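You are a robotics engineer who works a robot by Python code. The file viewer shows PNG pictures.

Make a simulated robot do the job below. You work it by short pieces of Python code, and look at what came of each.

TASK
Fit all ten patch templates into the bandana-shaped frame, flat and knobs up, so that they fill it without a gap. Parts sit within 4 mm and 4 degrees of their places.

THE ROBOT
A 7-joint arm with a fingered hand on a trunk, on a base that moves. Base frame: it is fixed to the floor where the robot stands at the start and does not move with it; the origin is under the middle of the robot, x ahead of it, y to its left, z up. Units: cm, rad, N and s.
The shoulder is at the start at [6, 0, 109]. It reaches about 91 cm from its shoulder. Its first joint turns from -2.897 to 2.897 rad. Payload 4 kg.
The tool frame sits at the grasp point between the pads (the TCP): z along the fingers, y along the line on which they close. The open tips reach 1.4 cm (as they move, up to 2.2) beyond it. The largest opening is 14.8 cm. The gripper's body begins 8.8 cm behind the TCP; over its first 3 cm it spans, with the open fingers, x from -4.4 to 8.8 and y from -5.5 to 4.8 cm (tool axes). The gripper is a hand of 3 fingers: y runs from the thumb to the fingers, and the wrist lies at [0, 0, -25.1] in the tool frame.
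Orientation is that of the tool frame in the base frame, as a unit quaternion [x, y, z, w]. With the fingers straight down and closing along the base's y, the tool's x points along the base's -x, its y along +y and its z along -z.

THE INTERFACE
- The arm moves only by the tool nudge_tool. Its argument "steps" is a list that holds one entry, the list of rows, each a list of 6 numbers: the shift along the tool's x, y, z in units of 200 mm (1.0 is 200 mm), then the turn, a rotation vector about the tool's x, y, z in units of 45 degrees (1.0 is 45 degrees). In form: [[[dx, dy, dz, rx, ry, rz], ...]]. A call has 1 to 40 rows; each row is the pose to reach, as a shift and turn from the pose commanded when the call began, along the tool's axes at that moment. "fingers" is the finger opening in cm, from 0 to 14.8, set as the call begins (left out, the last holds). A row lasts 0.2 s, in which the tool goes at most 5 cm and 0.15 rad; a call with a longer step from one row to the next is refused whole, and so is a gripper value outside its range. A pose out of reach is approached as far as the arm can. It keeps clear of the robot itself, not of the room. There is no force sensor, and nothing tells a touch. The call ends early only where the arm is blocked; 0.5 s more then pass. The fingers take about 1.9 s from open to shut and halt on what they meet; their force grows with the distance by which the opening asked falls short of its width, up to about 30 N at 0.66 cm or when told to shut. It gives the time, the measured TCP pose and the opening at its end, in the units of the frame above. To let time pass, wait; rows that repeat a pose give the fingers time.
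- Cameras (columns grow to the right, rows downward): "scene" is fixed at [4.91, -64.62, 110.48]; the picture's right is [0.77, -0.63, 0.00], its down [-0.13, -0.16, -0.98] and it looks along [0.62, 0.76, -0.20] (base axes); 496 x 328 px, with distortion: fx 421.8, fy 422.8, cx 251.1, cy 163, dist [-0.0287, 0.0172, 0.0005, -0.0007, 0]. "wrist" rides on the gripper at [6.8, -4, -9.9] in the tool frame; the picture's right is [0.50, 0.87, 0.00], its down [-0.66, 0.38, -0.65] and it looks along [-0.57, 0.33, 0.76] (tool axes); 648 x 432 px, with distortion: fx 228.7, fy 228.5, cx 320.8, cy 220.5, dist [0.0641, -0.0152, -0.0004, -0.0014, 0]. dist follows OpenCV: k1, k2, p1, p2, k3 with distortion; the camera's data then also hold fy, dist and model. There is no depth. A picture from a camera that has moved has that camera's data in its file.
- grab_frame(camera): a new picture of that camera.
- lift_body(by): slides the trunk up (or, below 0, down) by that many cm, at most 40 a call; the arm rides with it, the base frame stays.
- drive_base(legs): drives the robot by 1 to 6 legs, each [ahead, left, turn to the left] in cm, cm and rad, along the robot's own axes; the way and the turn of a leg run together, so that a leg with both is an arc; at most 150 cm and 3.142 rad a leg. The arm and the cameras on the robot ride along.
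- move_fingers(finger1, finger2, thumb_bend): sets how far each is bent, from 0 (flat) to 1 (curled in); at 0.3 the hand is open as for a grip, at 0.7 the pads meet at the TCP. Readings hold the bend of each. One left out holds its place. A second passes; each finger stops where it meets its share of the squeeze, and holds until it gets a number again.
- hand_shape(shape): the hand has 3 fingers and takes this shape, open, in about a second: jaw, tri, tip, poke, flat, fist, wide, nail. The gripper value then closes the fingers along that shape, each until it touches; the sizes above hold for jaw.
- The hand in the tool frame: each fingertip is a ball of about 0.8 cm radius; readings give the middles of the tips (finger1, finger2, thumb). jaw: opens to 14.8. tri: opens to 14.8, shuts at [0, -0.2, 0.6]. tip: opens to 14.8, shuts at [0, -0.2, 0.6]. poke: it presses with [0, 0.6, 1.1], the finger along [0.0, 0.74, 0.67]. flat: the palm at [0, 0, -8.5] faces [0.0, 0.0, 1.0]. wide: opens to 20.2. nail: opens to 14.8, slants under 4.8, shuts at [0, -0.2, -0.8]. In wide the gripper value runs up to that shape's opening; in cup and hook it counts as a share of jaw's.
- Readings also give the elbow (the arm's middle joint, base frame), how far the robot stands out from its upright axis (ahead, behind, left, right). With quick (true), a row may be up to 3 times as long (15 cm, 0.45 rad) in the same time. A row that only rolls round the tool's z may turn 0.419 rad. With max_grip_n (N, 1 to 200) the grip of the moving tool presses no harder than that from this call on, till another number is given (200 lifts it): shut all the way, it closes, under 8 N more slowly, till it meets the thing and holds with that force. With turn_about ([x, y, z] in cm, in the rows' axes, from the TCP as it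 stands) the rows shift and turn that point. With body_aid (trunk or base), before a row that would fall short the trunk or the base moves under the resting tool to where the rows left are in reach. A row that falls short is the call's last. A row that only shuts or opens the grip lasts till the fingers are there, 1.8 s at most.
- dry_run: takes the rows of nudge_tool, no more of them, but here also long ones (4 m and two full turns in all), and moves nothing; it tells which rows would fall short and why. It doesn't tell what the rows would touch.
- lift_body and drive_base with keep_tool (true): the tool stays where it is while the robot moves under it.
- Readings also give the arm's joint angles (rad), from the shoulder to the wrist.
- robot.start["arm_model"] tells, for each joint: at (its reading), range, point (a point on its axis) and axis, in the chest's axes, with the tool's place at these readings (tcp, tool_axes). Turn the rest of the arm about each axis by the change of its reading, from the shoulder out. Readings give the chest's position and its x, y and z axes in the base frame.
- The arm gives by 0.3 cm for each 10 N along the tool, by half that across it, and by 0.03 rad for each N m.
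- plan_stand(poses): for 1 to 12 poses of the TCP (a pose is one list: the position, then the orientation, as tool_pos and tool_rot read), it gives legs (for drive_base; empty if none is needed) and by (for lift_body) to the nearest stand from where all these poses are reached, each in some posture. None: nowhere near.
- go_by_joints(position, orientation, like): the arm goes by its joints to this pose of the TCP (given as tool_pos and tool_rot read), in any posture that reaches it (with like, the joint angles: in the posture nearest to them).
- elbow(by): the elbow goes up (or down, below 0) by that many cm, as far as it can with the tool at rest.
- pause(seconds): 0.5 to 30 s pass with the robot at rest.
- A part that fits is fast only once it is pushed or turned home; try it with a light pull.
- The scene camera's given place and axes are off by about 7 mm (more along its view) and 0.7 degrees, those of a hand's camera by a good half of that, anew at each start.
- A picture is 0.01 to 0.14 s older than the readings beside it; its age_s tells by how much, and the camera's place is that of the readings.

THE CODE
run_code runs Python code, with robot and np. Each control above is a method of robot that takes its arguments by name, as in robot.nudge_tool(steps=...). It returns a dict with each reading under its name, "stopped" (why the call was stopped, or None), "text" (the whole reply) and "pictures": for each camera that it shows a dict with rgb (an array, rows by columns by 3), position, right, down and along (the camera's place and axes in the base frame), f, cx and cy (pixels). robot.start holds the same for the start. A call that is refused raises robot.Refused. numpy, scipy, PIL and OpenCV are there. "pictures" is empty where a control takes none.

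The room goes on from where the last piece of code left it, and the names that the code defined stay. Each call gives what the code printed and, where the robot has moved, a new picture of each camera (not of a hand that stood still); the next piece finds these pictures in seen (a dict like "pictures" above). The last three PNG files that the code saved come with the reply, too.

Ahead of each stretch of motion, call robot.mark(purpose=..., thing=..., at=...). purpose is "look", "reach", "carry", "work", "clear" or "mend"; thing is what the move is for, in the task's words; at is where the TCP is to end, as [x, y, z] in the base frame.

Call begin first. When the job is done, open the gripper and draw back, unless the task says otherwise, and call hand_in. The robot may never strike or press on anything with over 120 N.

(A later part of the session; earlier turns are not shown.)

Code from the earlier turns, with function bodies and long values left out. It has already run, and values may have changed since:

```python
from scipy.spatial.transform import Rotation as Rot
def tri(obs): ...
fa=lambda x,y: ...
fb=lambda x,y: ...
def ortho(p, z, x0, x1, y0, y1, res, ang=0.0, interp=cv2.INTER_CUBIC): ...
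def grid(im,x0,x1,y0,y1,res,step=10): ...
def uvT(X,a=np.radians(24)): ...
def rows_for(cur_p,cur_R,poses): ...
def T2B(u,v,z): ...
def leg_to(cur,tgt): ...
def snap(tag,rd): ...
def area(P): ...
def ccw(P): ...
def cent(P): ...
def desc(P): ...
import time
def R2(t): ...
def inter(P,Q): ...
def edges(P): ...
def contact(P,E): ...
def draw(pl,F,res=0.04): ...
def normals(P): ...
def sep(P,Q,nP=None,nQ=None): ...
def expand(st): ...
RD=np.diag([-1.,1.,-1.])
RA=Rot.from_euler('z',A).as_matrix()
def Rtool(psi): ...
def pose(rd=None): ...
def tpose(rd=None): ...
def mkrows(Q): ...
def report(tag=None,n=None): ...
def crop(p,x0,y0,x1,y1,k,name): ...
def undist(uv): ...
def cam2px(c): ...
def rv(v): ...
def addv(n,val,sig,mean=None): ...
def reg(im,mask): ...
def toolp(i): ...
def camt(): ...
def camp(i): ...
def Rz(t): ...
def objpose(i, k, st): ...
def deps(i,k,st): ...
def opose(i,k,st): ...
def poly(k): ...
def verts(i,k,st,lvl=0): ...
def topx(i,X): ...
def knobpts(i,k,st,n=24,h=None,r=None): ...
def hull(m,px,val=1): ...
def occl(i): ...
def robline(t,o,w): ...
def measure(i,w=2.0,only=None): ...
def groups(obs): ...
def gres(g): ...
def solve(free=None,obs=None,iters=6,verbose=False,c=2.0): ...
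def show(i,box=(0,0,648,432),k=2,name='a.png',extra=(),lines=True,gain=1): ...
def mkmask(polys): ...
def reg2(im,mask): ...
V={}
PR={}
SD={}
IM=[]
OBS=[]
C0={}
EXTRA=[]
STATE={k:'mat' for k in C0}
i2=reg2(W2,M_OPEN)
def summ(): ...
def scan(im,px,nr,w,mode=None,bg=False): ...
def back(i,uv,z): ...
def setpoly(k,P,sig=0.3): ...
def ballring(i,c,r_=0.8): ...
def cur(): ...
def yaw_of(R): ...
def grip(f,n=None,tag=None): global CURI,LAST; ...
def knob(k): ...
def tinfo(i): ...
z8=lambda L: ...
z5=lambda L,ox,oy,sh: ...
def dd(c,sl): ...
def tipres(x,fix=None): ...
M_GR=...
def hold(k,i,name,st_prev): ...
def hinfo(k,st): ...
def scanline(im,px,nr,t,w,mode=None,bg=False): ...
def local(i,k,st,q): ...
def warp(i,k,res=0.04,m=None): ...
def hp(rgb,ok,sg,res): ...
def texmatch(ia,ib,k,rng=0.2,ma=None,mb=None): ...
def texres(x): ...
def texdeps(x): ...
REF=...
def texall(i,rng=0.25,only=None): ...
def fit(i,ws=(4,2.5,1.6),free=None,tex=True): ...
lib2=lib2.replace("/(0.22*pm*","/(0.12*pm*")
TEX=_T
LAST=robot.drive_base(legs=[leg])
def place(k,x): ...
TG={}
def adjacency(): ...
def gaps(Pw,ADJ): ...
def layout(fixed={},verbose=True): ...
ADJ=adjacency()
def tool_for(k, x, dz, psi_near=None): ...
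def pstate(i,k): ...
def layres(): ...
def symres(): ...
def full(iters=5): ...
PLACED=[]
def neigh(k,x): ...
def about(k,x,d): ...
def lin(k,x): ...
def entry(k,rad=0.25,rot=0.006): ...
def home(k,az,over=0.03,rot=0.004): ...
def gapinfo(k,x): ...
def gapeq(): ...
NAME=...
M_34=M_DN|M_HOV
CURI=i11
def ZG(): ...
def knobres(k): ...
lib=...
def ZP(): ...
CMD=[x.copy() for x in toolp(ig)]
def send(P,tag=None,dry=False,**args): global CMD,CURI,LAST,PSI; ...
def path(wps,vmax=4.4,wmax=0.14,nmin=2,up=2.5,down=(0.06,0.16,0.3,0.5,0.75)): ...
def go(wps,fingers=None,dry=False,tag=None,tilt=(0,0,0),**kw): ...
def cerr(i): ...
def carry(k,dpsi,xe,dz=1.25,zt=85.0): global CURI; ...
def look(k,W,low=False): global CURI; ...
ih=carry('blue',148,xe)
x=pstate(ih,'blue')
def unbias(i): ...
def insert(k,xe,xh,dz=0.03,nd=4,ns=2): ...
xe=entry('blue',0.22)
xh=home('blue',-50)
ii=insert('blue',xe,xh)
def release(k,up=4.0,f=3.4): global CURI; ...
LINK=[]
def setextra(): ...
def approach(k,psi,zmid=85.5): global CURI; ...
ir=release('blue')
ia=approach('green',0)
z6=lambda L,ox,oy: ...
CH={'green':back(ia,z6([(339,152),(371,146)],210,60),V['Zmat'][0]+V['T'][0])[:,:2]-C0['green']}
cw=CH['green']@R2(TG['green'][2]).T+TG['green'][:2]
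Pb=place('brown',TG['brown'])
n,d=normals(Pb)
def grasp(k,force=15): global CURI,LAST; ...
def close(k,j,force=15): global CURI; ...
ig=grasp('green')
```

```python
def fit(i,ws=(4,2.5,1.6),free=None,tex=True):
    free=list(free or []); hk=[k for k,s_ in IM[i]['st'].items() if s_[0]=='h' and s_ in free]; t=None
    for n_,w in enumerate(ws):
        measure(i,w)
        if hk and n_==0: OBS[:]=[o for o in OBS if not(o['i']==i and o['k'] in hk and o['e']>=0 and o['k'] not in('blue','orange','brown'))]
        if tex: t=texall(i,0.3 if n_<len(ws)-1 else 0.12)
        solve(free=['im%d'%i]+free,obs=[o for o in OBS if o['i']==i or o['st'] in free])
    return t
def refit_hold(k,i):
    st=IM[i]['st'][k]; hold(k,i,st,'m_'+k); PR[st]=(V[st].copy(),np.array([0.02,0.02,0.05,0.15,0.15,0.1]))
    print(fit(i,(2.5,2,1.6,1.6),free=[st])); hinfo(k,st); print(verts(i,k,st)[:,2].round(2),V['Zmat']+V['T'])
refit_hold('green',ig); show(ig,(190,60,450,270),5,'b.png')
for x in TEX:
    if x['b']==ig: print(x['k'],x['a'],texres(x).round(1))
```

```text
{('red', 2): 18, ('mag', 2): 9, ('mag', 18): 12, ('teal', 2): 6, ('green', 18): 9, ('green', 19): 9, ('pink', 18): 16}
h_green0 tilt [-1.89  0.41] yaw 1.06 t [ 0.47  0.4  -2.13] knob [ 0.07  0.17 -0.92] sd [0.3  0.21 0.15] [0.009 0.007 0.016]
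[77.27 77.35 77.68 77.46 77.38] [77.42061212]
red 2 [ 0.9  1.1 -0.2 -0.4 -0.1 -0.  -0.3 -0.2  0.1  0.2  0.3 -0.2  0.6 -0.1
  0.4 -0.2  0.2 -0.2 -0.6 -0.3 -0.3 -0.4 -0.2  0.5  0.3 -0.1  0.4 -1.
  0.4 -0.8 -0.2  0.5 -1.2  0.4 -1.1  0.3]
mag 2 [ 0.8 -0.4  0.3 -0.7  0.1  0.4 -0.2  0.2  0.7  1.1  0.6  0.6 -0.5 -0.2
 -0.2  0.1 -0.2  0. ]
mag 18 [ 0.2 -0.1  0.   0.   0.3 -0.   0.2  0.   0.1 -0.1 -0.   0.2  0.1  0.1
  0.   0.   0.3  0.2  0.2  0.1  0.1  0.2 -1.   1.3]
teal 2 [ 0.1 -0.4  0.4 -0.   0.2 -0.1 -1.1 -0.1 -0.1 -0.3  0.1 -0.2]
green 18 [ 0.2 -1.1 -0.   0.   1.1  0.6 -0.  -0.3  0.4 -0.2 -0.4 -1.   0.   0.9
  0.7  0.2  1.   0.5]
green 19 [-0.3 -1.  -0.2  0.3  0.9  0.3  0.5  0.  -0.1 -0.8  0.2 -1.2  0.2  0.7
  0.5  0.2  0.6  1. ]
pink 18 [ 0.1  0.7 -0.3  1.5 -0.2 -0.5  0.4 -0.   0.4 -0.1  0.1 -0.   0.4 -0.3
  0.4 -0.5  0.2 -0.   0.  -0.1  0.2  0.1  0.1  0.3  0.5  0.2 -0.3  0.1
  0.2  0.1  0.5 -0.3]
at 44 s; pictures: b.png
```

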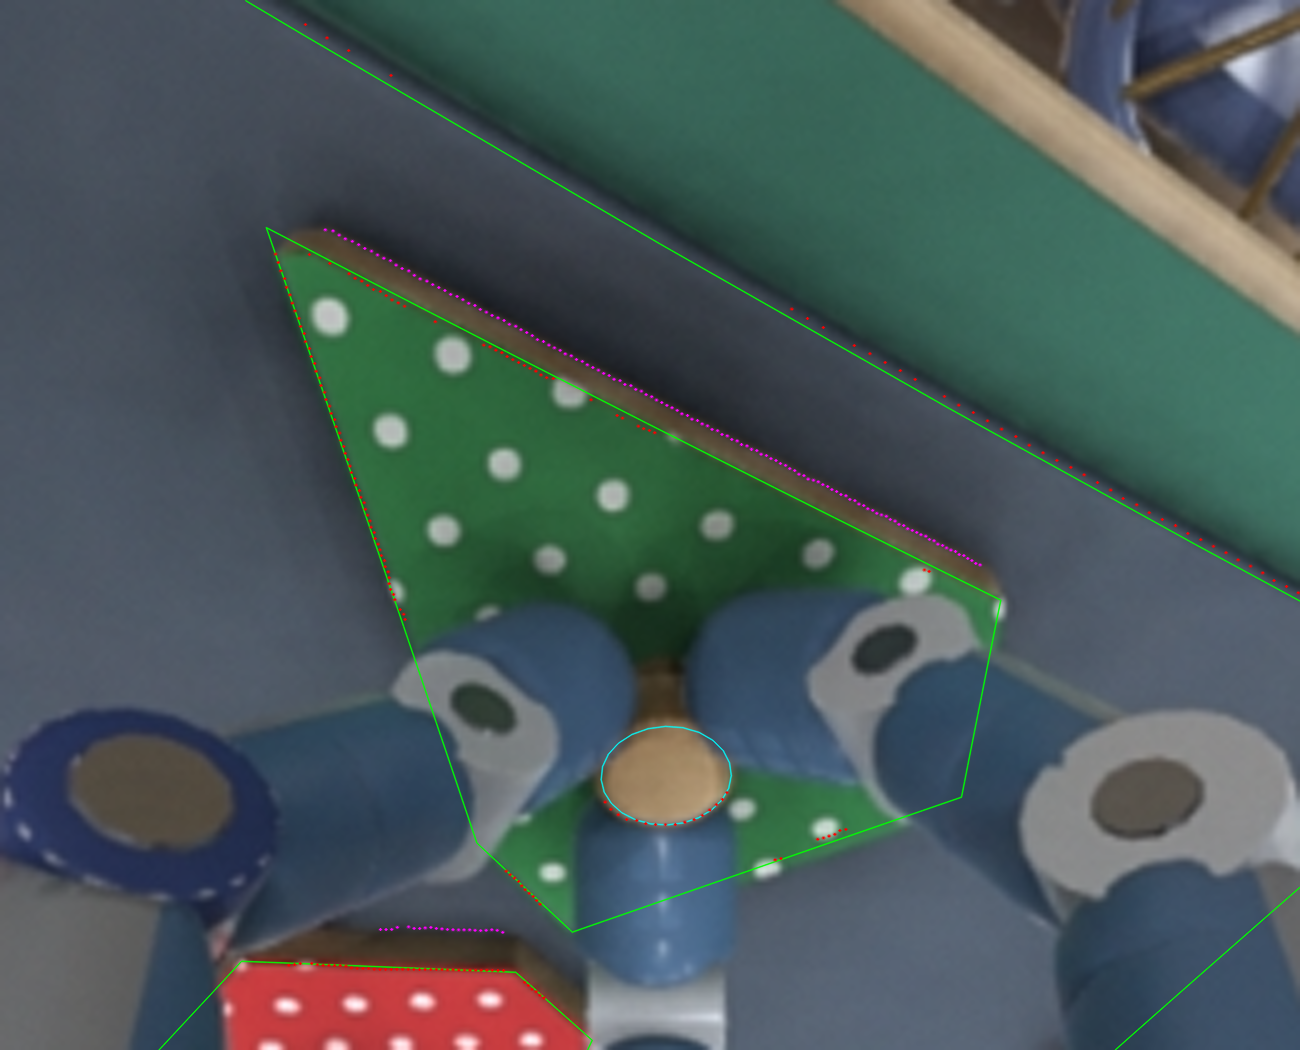

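```python
lib2=lib2.replace("sc=np.sqrt(g*np.minimum(g,60))","sc=np.minimum(g,14)+0.12*np.minimum(g,80)").replace("(b>6)","(b>4)")
lib2=lib2.replace("if len(yy)<350","if len(yy)<250").replace("if v.sum()<300","if v.sum()<220").replace("TEX=[]\n","")
lib=lib.replace("if facing and k not in('black','mat','brown') and lvl==0: mode=-1","if facing and k not in('black','mat','brown') and lvl==0 and (sw<3 and k not in C0): mode=-1")
lib=lib.replace("rl=robline(t,off,np.minimum(g,60))","rl=robline(t,off,np.minimum(g,20))")
lib=lib.replace("if inl.sum()<max(6,0.2*tot): continue","if inl.sum()<max(6,(0.2 if k=='brown' else 0.45)*tot): continue")
lib=lib.replace("                if lvl==1 and k!='frame': sig","                if k in C0 and np.median(g[inl])<14: sig=np.hypot(sig,0.3)\n                if k=='mat' and facing: sig=np.hypot(sig,1.0)\n                if lvl==1 and k!='frame': sig")
exec(lib); exec(lib2)
def gripfit(k,i):
    global CURI
    sg='m_%s_g'%k; addv(sg,V['m_'+k],[0.3,0.3,0.05]); IM[i]['st'][k]=sg; TEX[:]=[x for x in TEX if x['b']!=i]
    R,t=objpose(i,k,sg); kk=(t+R@np.r_[V['K'+k][:2],0])[:2]; V[sg][:2]+=0.5*(toolp(i)[1][:2]-kk)
    print(fit(i,(3,2,1.6),free=[sg])); 
    st='h_%s0'%k; hold(k,i,st,sg); R,t=objpose(i,k,sg); Q=(toolp(i)[0]@RD).T@R; th=V[st][2]; V[st][:2]=Rot.from_matrix(Q@Rz(-th)).as_rotvec()[:2]; PR[st]=(V[st].copy(),PR[st][1]); SD[st]=np.zeros(6)
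    IM[i]['st'][k]=sg
    if i not in REF[k]: REF[k].append(i)
    CURI=i; tinfo(i); hinfo(k,st); print('shift on gripping',(V[sg]-V['m_'+k]).round(3))
def close(k,j,force=15):
    W2_=send([(CMD[1],CMD[0])],'grip_'+k,fingers=0,max_grip_n=force); print(LAST['fingertips'])
    i=reg2(W2_,M_GR); REF[k].append(j); gripfit(k,i); return i
t0=time.time()
for i in range(len(IM)):
    if i!=ig: measure(i,1.6)
gripfit('green',ig); full(); gripfit('green',ig); print(time.time()-t0)
show(ig,(190,60,450,270),5,'b.png'); show(ia,(0,0,450,330),3,'a.png')
```

```text
{('red', 2): 20, ('mag', 2): 12, ('mag', 18): 12, ('teal', 2): 7, ('green', 18): 9, ('green', 19): 9, ('pink', 18): 17}
est [ 55.79 -28.52  79.56] psi -0.26 tilt [ 0.17 -0.27] d [ 0.002 -0.002  0.001 -0.004  0.075  0.044]
h_green0 tilt [0.27 0.17] yaw 2.05 t [ 0.48  0.45 -2.14] knob [ 0.08  0.17 -0.94] sd [0. 0. 0.] [0. 0. 0.]
shift on gripping [0.298 0.025 0.03 ]
n 2660 median |r| 0.33 >3: 0.008
gap [0.065 0.066] [0.006 0.006] sym [0.   0.01 0.   0.   0.  ] T,D [0.765] [0.87] ext [-0.0018  0.0019 -0.001   0.2565 -0.173   0.1088]
{('red', 2): 20, ('mag', 2): 13, ('mag', 18): 12, ('teal', 2): 7, ('green', 18): 9, ('green', 19): 9, ('pink', 18): 17}
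est [ 55.8  -28.54  79.56] psi -0.24 tilt [ 0.16 -0.28] d [ 0.002 -0.001  0.001  0.005  0.051  0.047]
h_green0 tilt [0.28 0.16] yaw 1.98 t [ 0.48  0.47 -2.14] knob [ 0.08  0.18 -0.94] sd [0. 0. 0.] [0. 0. 0.]
shift on gripping [0.302 0.025 0.03 ]
31.06388568878174
at 44 s; pictures: b.png, a.png
```

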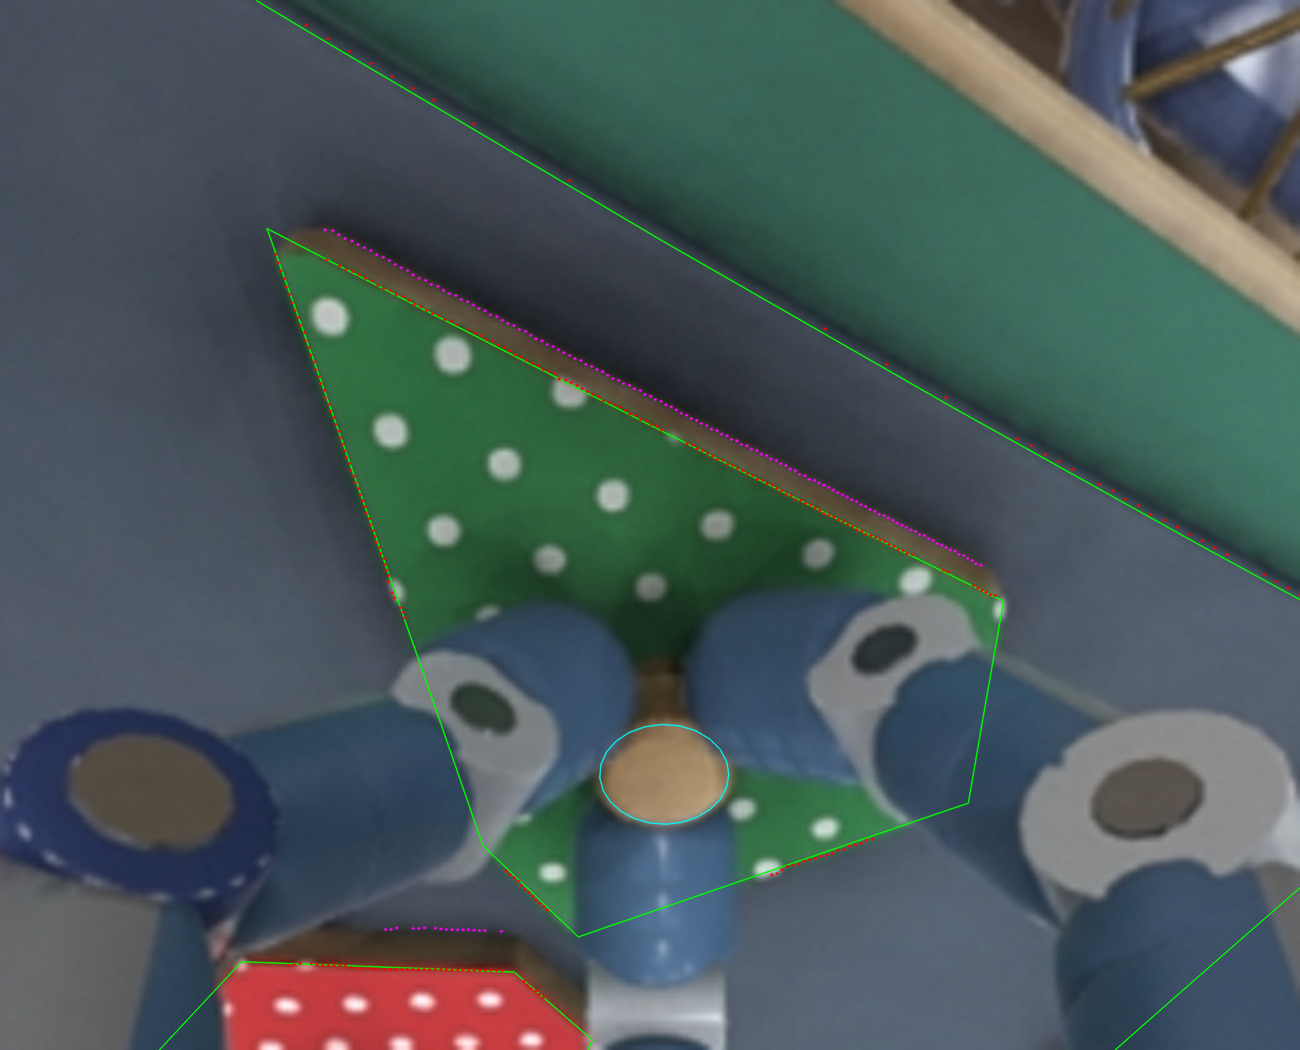

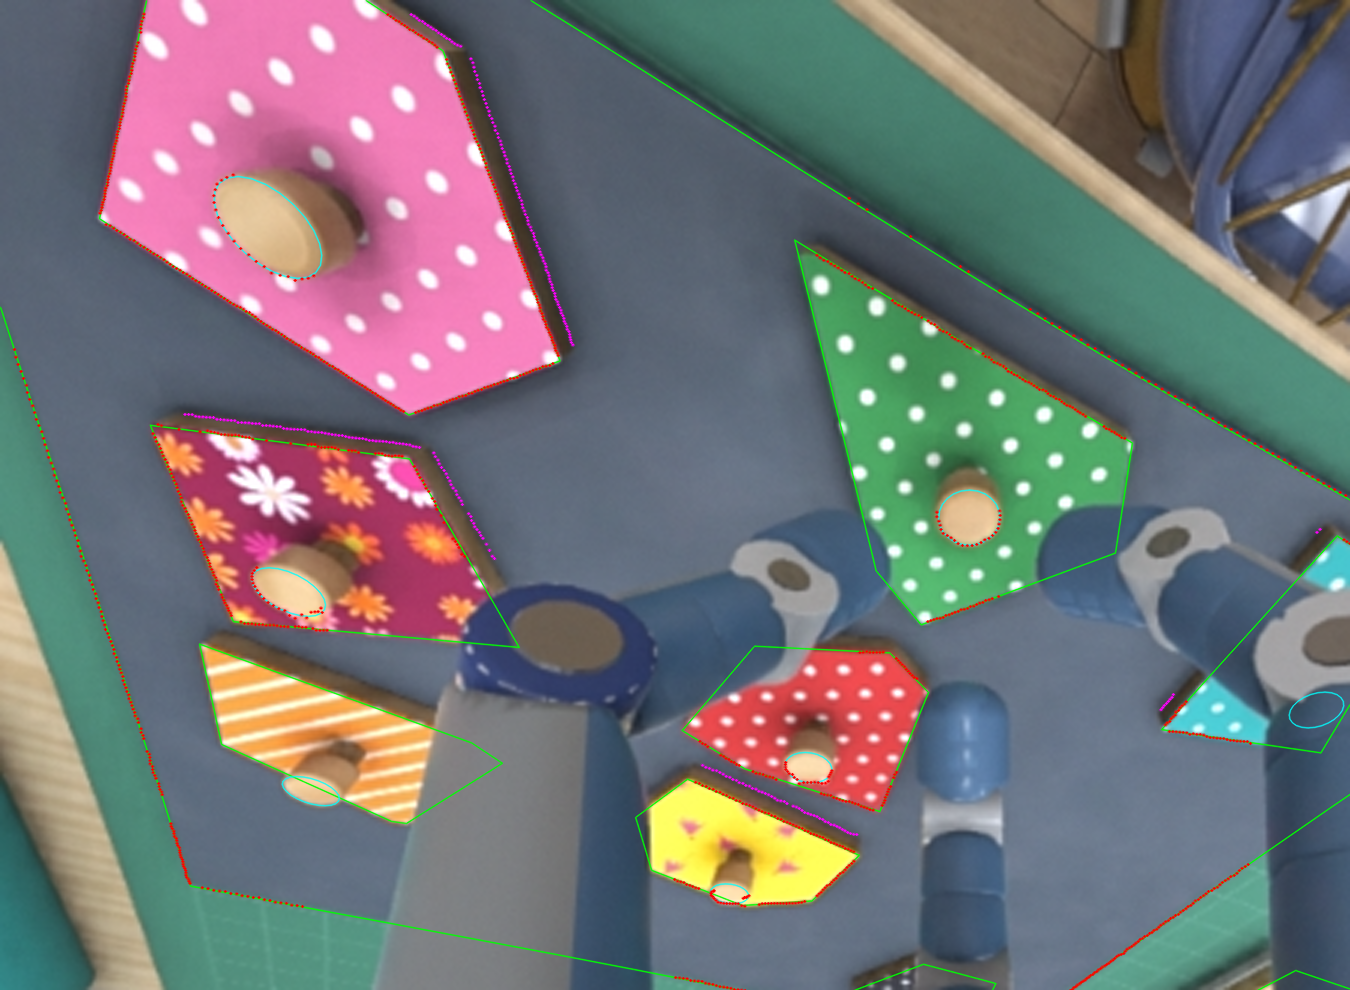

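```python
def bk(i,k,pts):
    return local(i,k,IM[i]['st'][k],np.c_[undist(pts),np.ones(len(pts))])
c1=bk(ia,'green',z6([(339,152),(371,146)],210,60)); c2=bk(ig,'green',z5([(280,254),(310,251)],190,60,0)); print(c1,c2)
CH={'green':(c1+c2)/2}
cw=CH['green']@R2(TG['green'][2]).T+TG['green'][:2]; Pb=place('brown',TG['brown']); n,d=normals(Pb); print(cw@n[2]-d[2])
def neigh(k,x):
    X={n:V[STATE[n]] for n in PLACED if n!=k}; X[k]=x
    Pw={n:place(n,v) for n,v in X.items()}; Pw['frame']=poly('frame')
    ad=[a for a in ADJ if k in (a[0],a[2]) and a[0] in Pw and a[2] in Pw]; g=gaps(Pw,ad)
    for a,b,e in (('green','brown',2),('teal','orange',2)):
        if k in (a,b) and a in X and b in X and a in CH:
            cw=CH[a]@R2(X[a][2]).T+X[a][:2]; n,d=normals(Pw[b]); ad=ad+[(a,9,b,e)]; g=np.r_[g,[cw@n[e]-d[e]]]
    return ad,g
xe=entry('green',0.25); gapinfo('green',xe)
ih=carry('green',-74,xe)
show(ih,(60,0,600,330),2.6)
```

```text
[[-3.03344758 -5.9164748 ]
 [-3.25537333 -5.64719544]] [[-3.08930836 -5.93281748]
 [-3.25560286 -5.68774276]]
[-0.03264265  0.1033896 ]
entry [ 0.128  0.218 -0.002  0.09 ]
blue2-green4 0.091 0.091; green2-frame3 0.327 0.321; green3-frame4 0.303 0.299; green9-brown2 0.090 0.226
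hov_green rows 16 t 47.6 stopped None uvz [83.83  7.3  81.36] psi -76.07 tilt [-0.36 -0.46] w 1.22 j [-0.412, 0.911, -0.471, 1.574, 0.518, 0.789, -0.506] trunk [-52.5, 6.5]
{('brown', 3): 9, ('green', 18): 9, ('green', 19): 11, ('green', 20): 9}
est [83.85  7.14 81.32] psi -76.01 tilt [-0.51 -0.5 ] d [-0.     0.002  0.     0.015 -0.084 -0.01 ]
actual-cmd [ 0.05  -0.121  0.099] [-0.28  0.28  0.01]
h_green1 tilt [-0.2  -0.23] yaw 3.01 t [ 0.47  0.48 -2.07] knob [ 0.08  0.19 -0.87] sd [0.14 0.15 0.07] [0.006 0.004 0.011]
green off target [0.171 0.088] yaw 0.94 height 1.419 corners [1.35 1.35 1.48 1.47 1.45]
blue2-green4 0.040 -0.038; green2-frame3 0.167 0.266; green3-frame4 0.209 0.235; green9-brown2 0.165 0.296
at 48 s; pictures: scene, wrist, a.png
```

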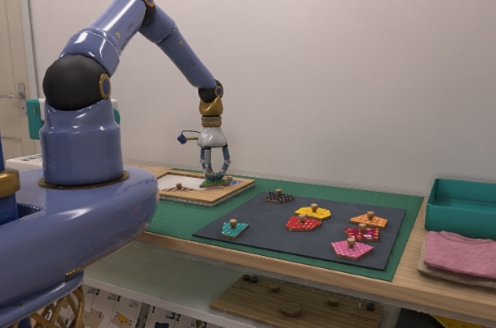

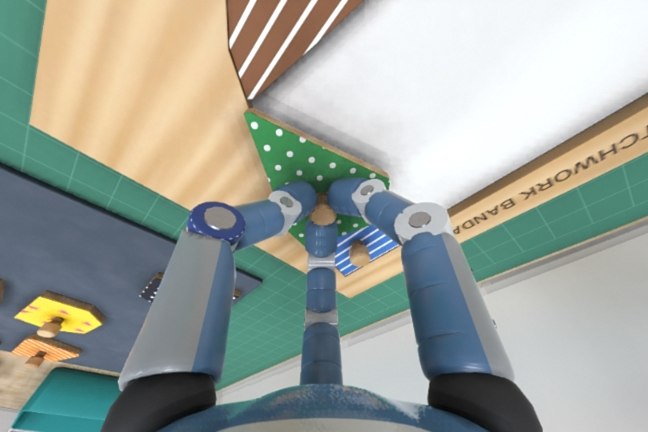

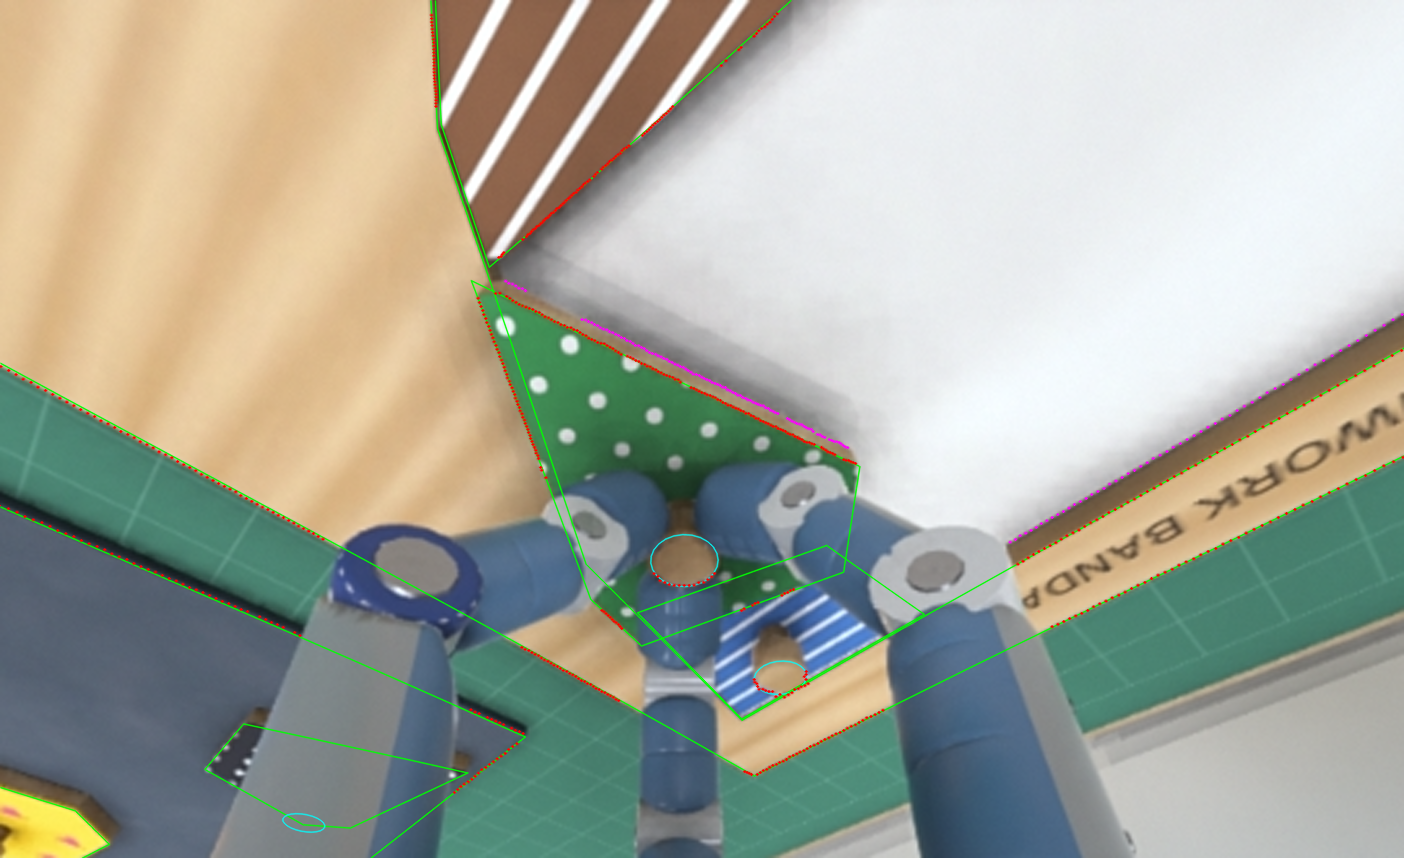

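```python
def refine(k,i):
    full(3); measure(i,1.6); texall(i,0.12); full(3); x=pstate(i,k); gapinfo(k,x); cerr(i); hinfo(k,STATE[k])
refine('green',ih)
xe=entry('green',0.22); gapinfo('green',xe); xh=home('green',-105)
ii=insert('green',xe,xh)
show(ii,(210,70,450,290),5,lines=False,gain=1.3); show(ii,(210,70,450,290),5,'b.png')
```

```text
n 2803 median |r| 0.35 >3: 0.007
gap [0.063 0.065] [0.006 0.006] sym [ 0.    0.02 -0.    0.   -0.01] T,D [0.767] [0.87] ext [-0.0017  0.002  -0.0009  0.2521 -0.1752  0.141 ]
n 2803 median |r| 0.35 >3: 0.007
gap [0.063 0.065] [0.006 0.006] sym [ 0.01  0.02 -0.    0.   -0.01] T,D [0.767] [0.87] ext [-0.0017  0.002  -0.0009  0.2525 -0.1751  0.1407]
green off target [0.159 0.109] yaw 0.94 height 1.411 corners [1.35 1.34 1.46 1.46 1.44]
blue2-green4 0.053 -0.028; green2-frame3 0.175 0.275; green3-frame4 0.225 0.251; green9-brown2 0.164 0.294
actual-cmd [ 0.035 -0.089  0.095] [-0.29  0.18  0.03]
h_green1 tilt [-0.19 -0.18] yaw 3.02 t [ 0.48  0.48 -2.11] knob [ 0.08  0.19 -0.91] sd [0.15 0.16 0.11] [0.02  0.02  0.029]
entry [ 0.11   0.193 -0.002  0.092]
blue2-green4 0.093 0.093; green2-frame3 0.296 0.290; green3-frame4 0.272 0.268; green9-brown2 0.092 0.228
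home [-0.026 -0.06   0.001] gaps [ 0.14  0.13 -0.    0.01 -0.    0.    0.01  0.15]
in_green rows 8 t 49.9 stopped None uvz [83.7   6.94 79.85] psi -76.99 tilt [0.44 0.37] w 1.24 j [-0.384, 0.925, -0.443, 1.593, 0.545, 0.74, -0.527] trunk [-52.5, 6.5]
{('brown', 3): 9, ('blue', 12): 8, ('green', 18): 9, ('green', 19): 11, ('green', 20): 9}
est [83.71  6.95 79.85] psi -77.01 tilt [0.36 0.37] d [-0.     0.001  0.     0.015  0.07   0.054]
actual-cmd [ 0.121 -0.09   0.008] [-0.14 -0.04 -0.06]
h_green2 tilt [-0.46 -0.31] yaw 3.15 t [ 0.47  0.48 -2.1 ] knob [ 0.07  0.2  -0.9 ] sd [0.22 0.33 0.1 ] [0.008 0.005 0.014]
green off target [ 0.061 -0.081] yaw 0.07 height -0.046 corners [-0.05 -0.05 -0.04 -0.04 -0.04]
blue2-green4 0.055 0.040; green2-frame3 0.033 0.047; green3-frame4 -0.001 0.001; green9-brown2 0.103 0.238
at 50 s; pictures: scene, wrist, a.png, b.png
```

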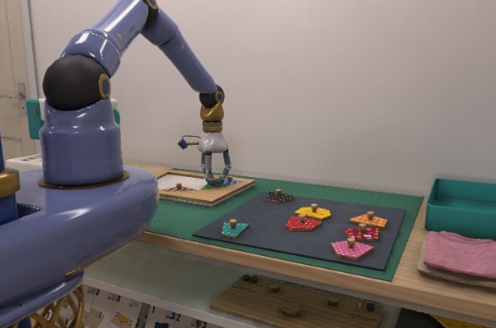

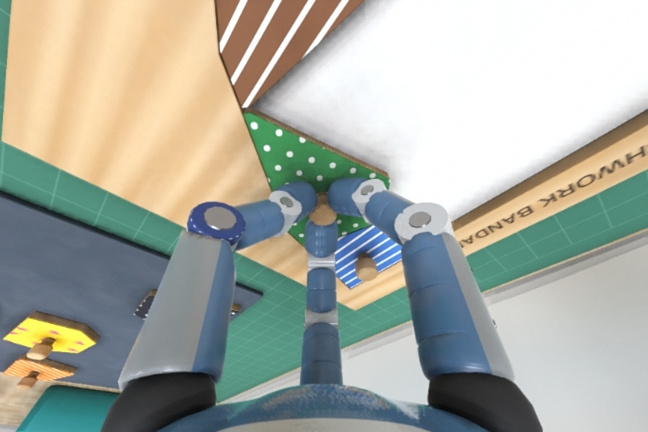

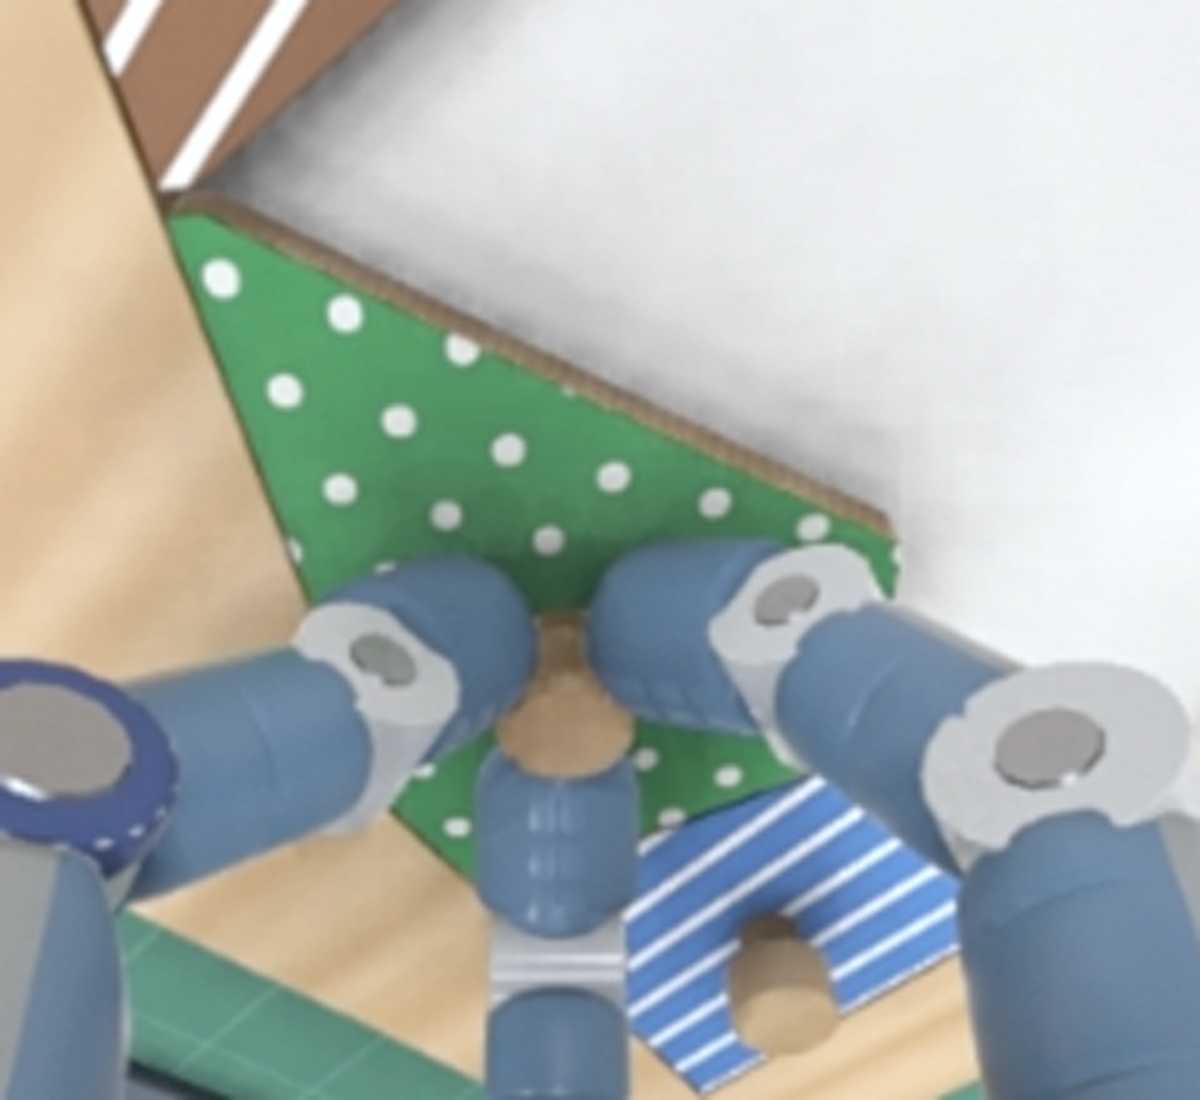

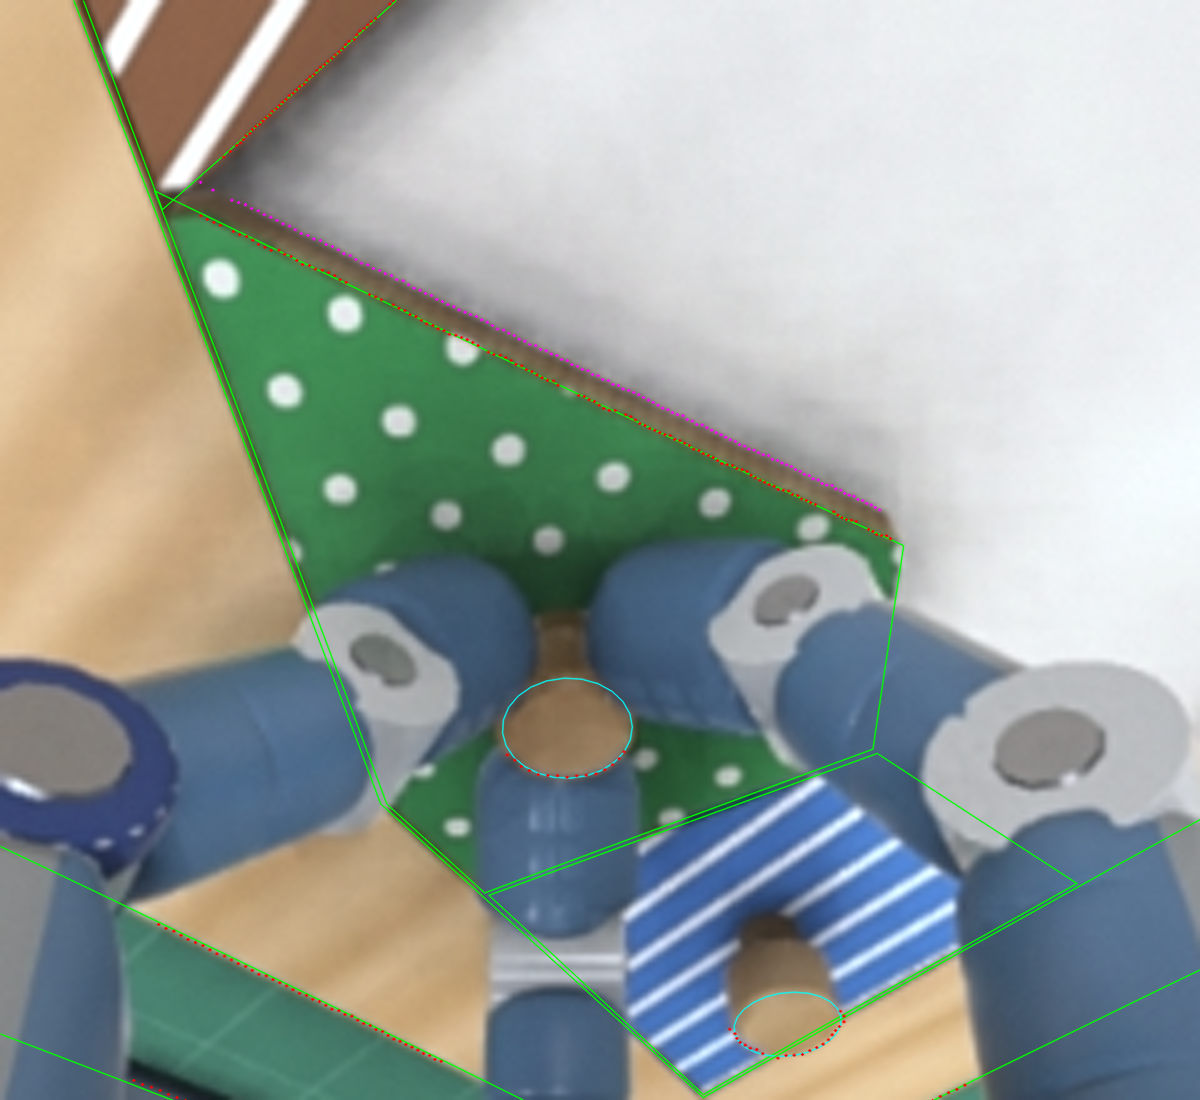

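```python
ir=release('green'); show(ir,(180,30,450,270),5,'a.png',lines=False)
ia=approach('red',-85); print(desc(poly('red')))
show(ia,(210,60,450,250),5,'b.png')
ig=grasp('red')
if ig: show(ig,(190,60,450,270),5,'c.png')
```

```text
green off target [ 0.061 -0.081] yaw 0.07 height -0.046 corners [-0.05 -0.05 -0.04 -0.04 -0.04]
rel_green rows 6 t 52.6 stopped None uvz [83.61  6.9  83.8 ] psi -76.99 tilt [0.44 0.37] w 3.21 j [-0.405, 0.845, -0.473, 1.607, 0.503, 0.805, -0.499] trunk [-52.5, 6.5]
{('brown', 3): 9, ('blue', 12): 8, ('blue', 13): 3, ('green', 18): 22, ('green', 19): 11, ('green', 20): 9}
actual-cmd [-0.064 -0.189 -0.048] [-0.17 -0.1  -0.04]
n 3114 median |r| 0.34 >3: 0.006
gap [0.063 0.065] [0.006 0.006] sym [ 0.01  0.01 -0.   -0.   -0.01] T,D [0.768] [0.871] ext [-0.0018  0.0021 -0.001   0.2574 -0.1814  0.1428]
brown off target [-0.045 -0.003] yaw -0.16 height 0.0 corners [0. 0. 0. 0. 0.]
blue off target [ 0.078 -0.029] yaw 0.16 height 0.0 corners [0. 0. 0. 0.]
green off target [ 0.05  -0.075] yaw 0.16 height 0.0 corners [0. 0. 0. 0. 0.]
blue2-green4 0.076 0.075; green2-frame3 0.024 0.046; green3-frame4 0.005 0.009; green9-brown2 0.096 0.230
hover_red rows 12 t 55.4 stopped None uvz [ 66.22 -28.36  84.  ] psi -85.09 tilt [-0.12 -0.23] w 3.21 j [0.351, 0.73, -0.513, 1.857, 0.531, 0.693, -1.244] trunk [-52.5, 6.5]
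n 3269 median |r| 0.34 >3: 0.005
gap [0.062 0.064] [0.006 0.006] sym [ 0.    0.02 -0.    0.   -0.01] T,D [0.769] [0.871] ext [-0.0019  0.0022 -0.001   0.2546 -0.1823  0.1454]
est [ 66.15 -28.43  83.93] psi -85.12 tilt [-0.07 -0.24] d [-0.    -0.001 -0.    -0.042 -0.029 -0.034]
actual-cmd [-0.097 -0.097 -0.065] [-0.24  0.07 -0.12]
<128> 2.08 <128> 4.25 <126> 5.06 <100> 2.70 <159> 5.44 <80> 6.87
down_red rows 5 t 56.8 stopped None uvz [ 66.47 -28.51  79.29] psi -85.09 tilt [-0.28 -0.2 ] w 3.21 j [0.387, 0.834, -0.461, 1.84, 0.602, 0.609, -1.297] trunk [-52.5, 6.5]
est [ 66.36 -28.48  79.38] psi -85.08 tilt [-0.15 -0.28] d [-0.001 -0.001 -0.     0.003  0.001  0.041]
actual-cmd [ 0.061 -0.197  0.095] [-0.28  0.15 -0.08]
knob [ 66.25 -28.33] moved [ 0.    -0.006  0.001]
grip_red rows 1 t 58.1 stopped None uvz [ 66.47 -28.51  79.3 ] psi -85.09 tilt [-0.21 -0.29] w 0.94 j [0.387, 0.833, -0.461, 1.84, 0.602, 0.609, -1.297] trunk [-52.5, 6.5]
[[1.29, 0.7, 0.6], [-1.11, 0.55, 0.62], [0.03, -1.07, 0.64]]
{('yellow', 3): 4, ('yellow', 2): 4, ('red', 24): 11, ('red', 25): 7, ('pink', 18): 20}
est [ 66.37 -28.48  79.38] psi -85.13 tilt [-0.14 -0.32] d [-0.    -0.001 -0.001  0.005  0.003  0.026]
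h_red0 tilt [0.17 0.31] yaw 85.74 t [-0.3   0.74 -2.01] knob [-0.14  0.21 -0.81] sd [0. 0. 0.] [0. 0. 0.]
shift on gripping [0.308 0.013 0.01 ]
at 58 s; pictures: scene, wrist, a.png, b.png, c.png
```

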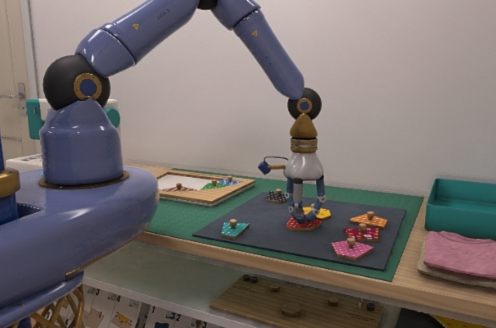

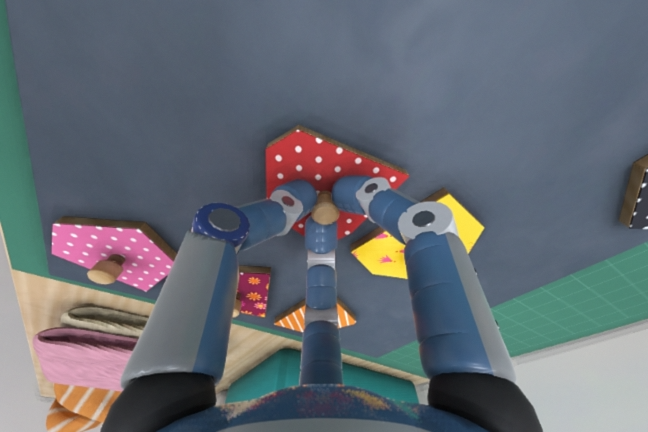

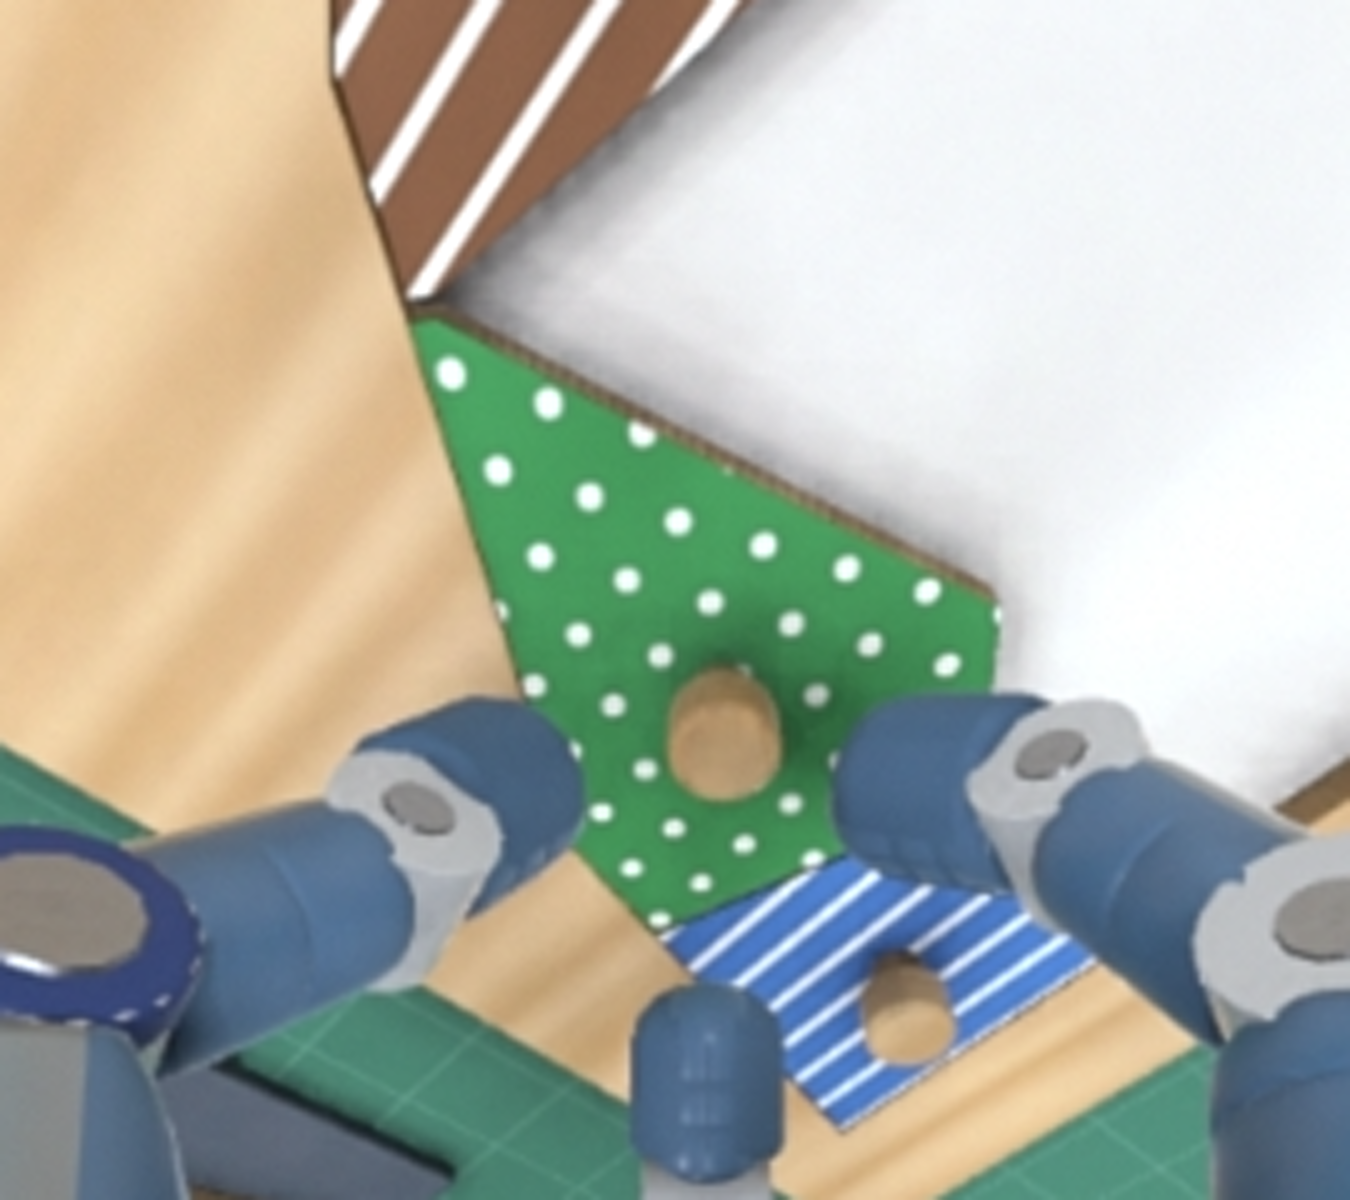

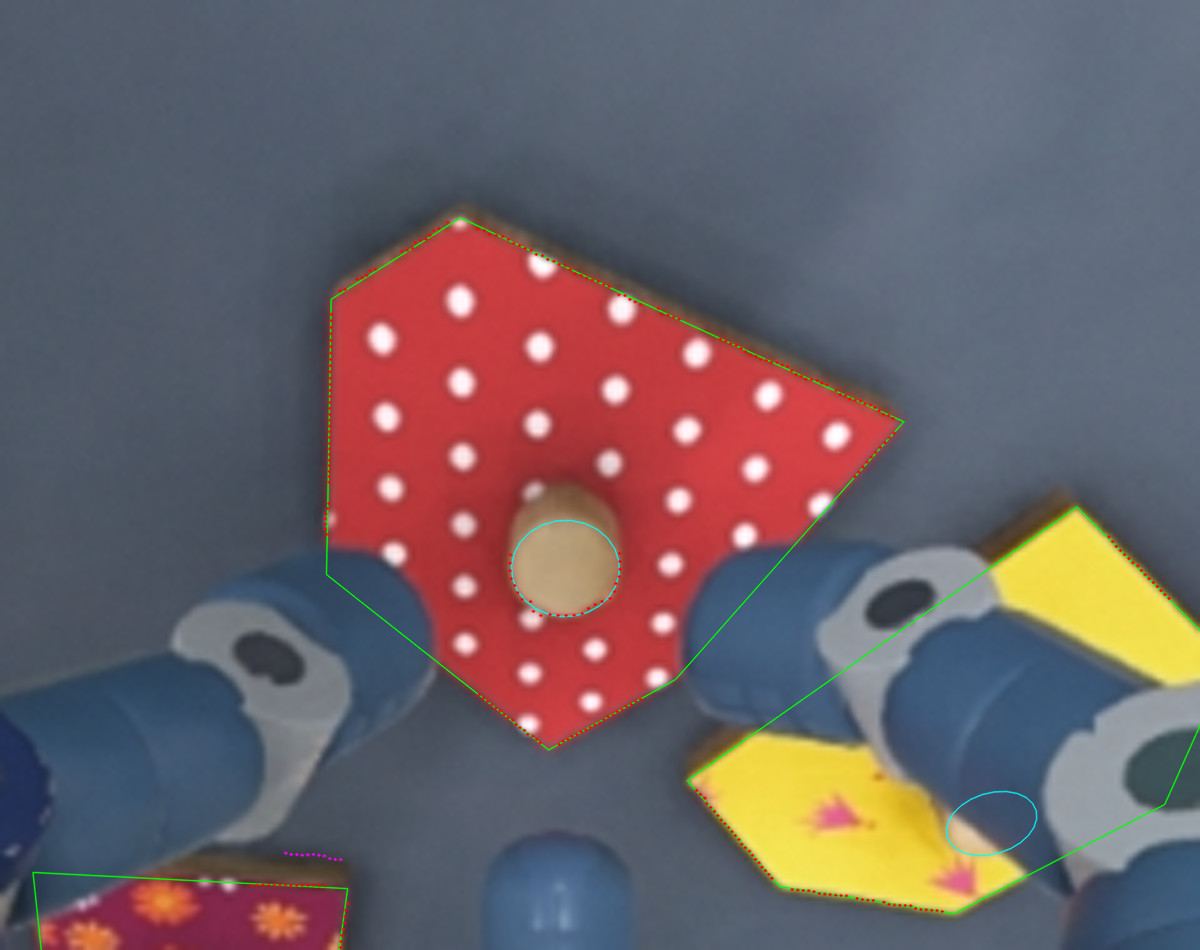

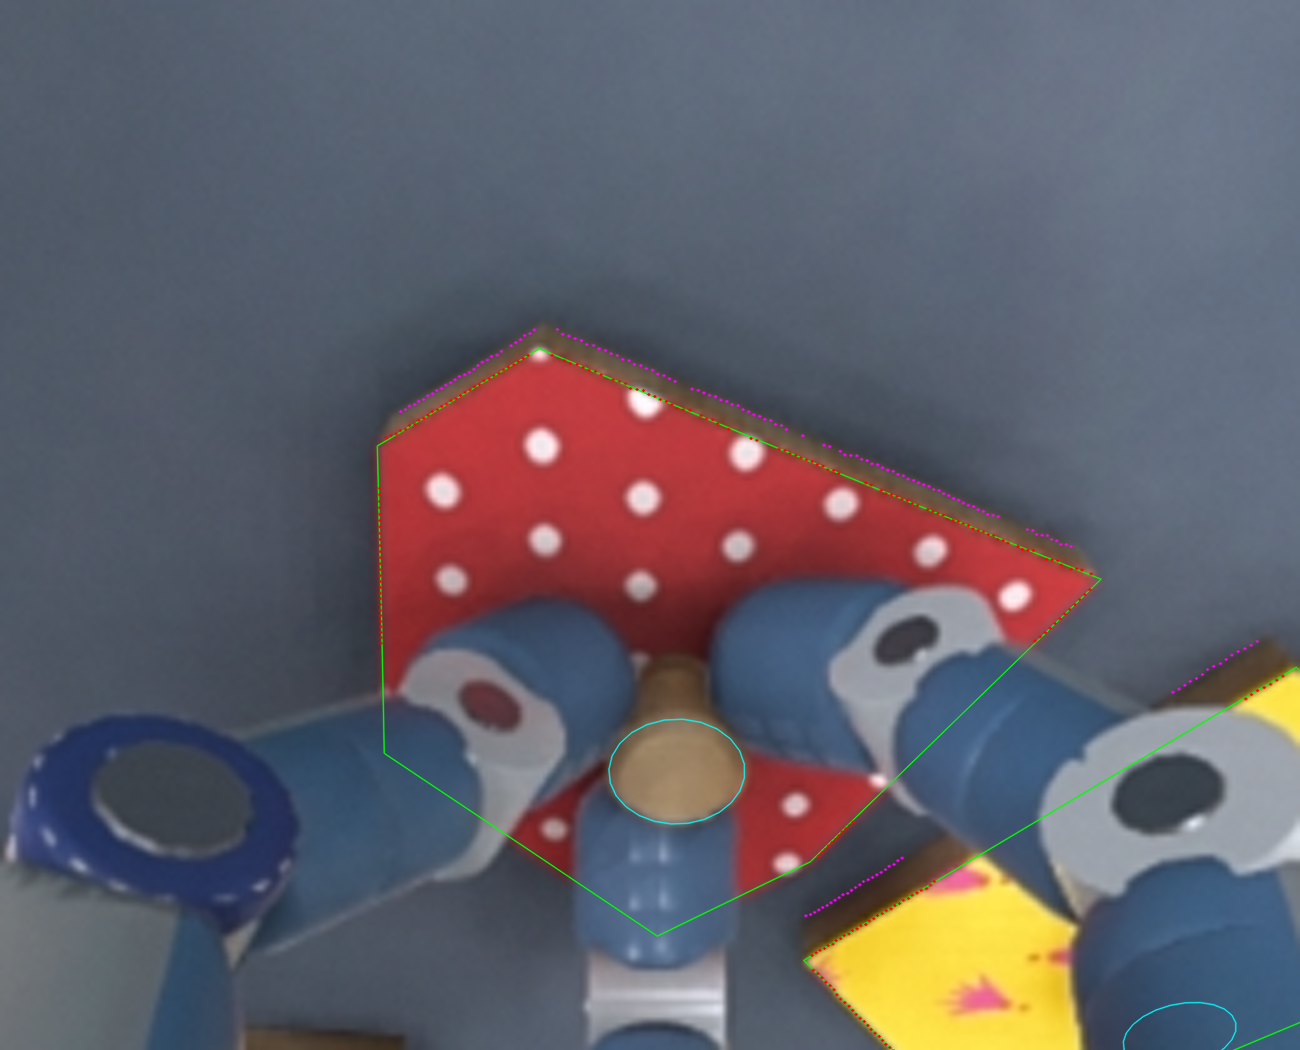

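```python
xe=entry('red',0.25); gapinfo('red',xe)
ih=carry('red',148,xe)
refine('red',ih)
show(ih,(0,0,648,330),2.2)
```

```text
entry [ 0.25   0.033 -0.005  0.198]
brown3-red5 0.199 0.199; red3-frame0 0.210 0.198; red4-frame1 0.266 0.246
hov_red rows 24 t 63.4 stopped None uvz [78.47 20.16 80.96] psi 61.88 tilt [ 0.29 -0.14] w 1.01 j [-0.309, 0.808, 0.077, 1.688, -0.099, 0.644, -2.199] trunk [-52.5, 6.5]
{('brown', 3): 22, ('red', 24): 11, ('red', 25): 8, ('red', 26): 11}
est [78.46 20.2  80.93] psi 61.68 tilt [ 0.36 -0.09] d [ 0.001 -0.001 -0.005 -0.026 -0.034  0.054]
actual-cmd [ 0.064 -0.082 -0.12 ] [-0.28 -0.06 -0.37]
h_red1 tilt [-0.27 -0.09] yaw 87.82 t [-0.33  0.74 -1.9 ] knob [-0.16  0.23 -0.69] sd [0.13 0.13 0.08] [0.005 0.003 0.009]
red off target [ 0.3   -0.065] yaw 1.41 height 1.247 corners [1.28 1.29 1.28 1.23 1.22 1.2 ]
brown3-red5 0.168 0.025; red3-frame0 0.244 0.288; red4-frame1 0.338 0.431
n 3641 median |r| 0.34 >3: 0.005
gap [0.062 0.064] [0.005 0.006] sym [ 0.01  0.02  0.   -0.   -0.01] T,D [0.766] [0.871] ext [-0.002   0.0021 -0.0008  0.2564 -0.1791  0.184 ]
n 3642 median |r| 0.34 >3: 0.005
gap [0.062 0.064] [0.005 0.006] sym [ 0.01  0.02  0.   -0.   -0.01] T,D [0.766] [0.871] ext [-0.002   0.0021 -0.0008  0.2564 -0.179   0.1843]
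red off target [ 0.303 -0.066] yaw 1.46 height 1.254 corners [1.28 1.3  1.29 1.24 1.22 1.2 ]
brown3-red5 0.166 0.022; red3-frame0 0.245 0.293; red4-frame1 0.338 0.439
actual-cmd [ 0.074 -0.073 -0.123] [-0.29 -0.05 -0.35]
h_red1 tilt [-0.31 -0.11] yaw 87.79 t [-0.33  0.74 -1.93] knob [-0.17  0.23 -0.73] sd [0.14 0.14 0.1 ] [0.016 0.016 0.024]
at 63 s; pictures: scene, wrist, a.png
```

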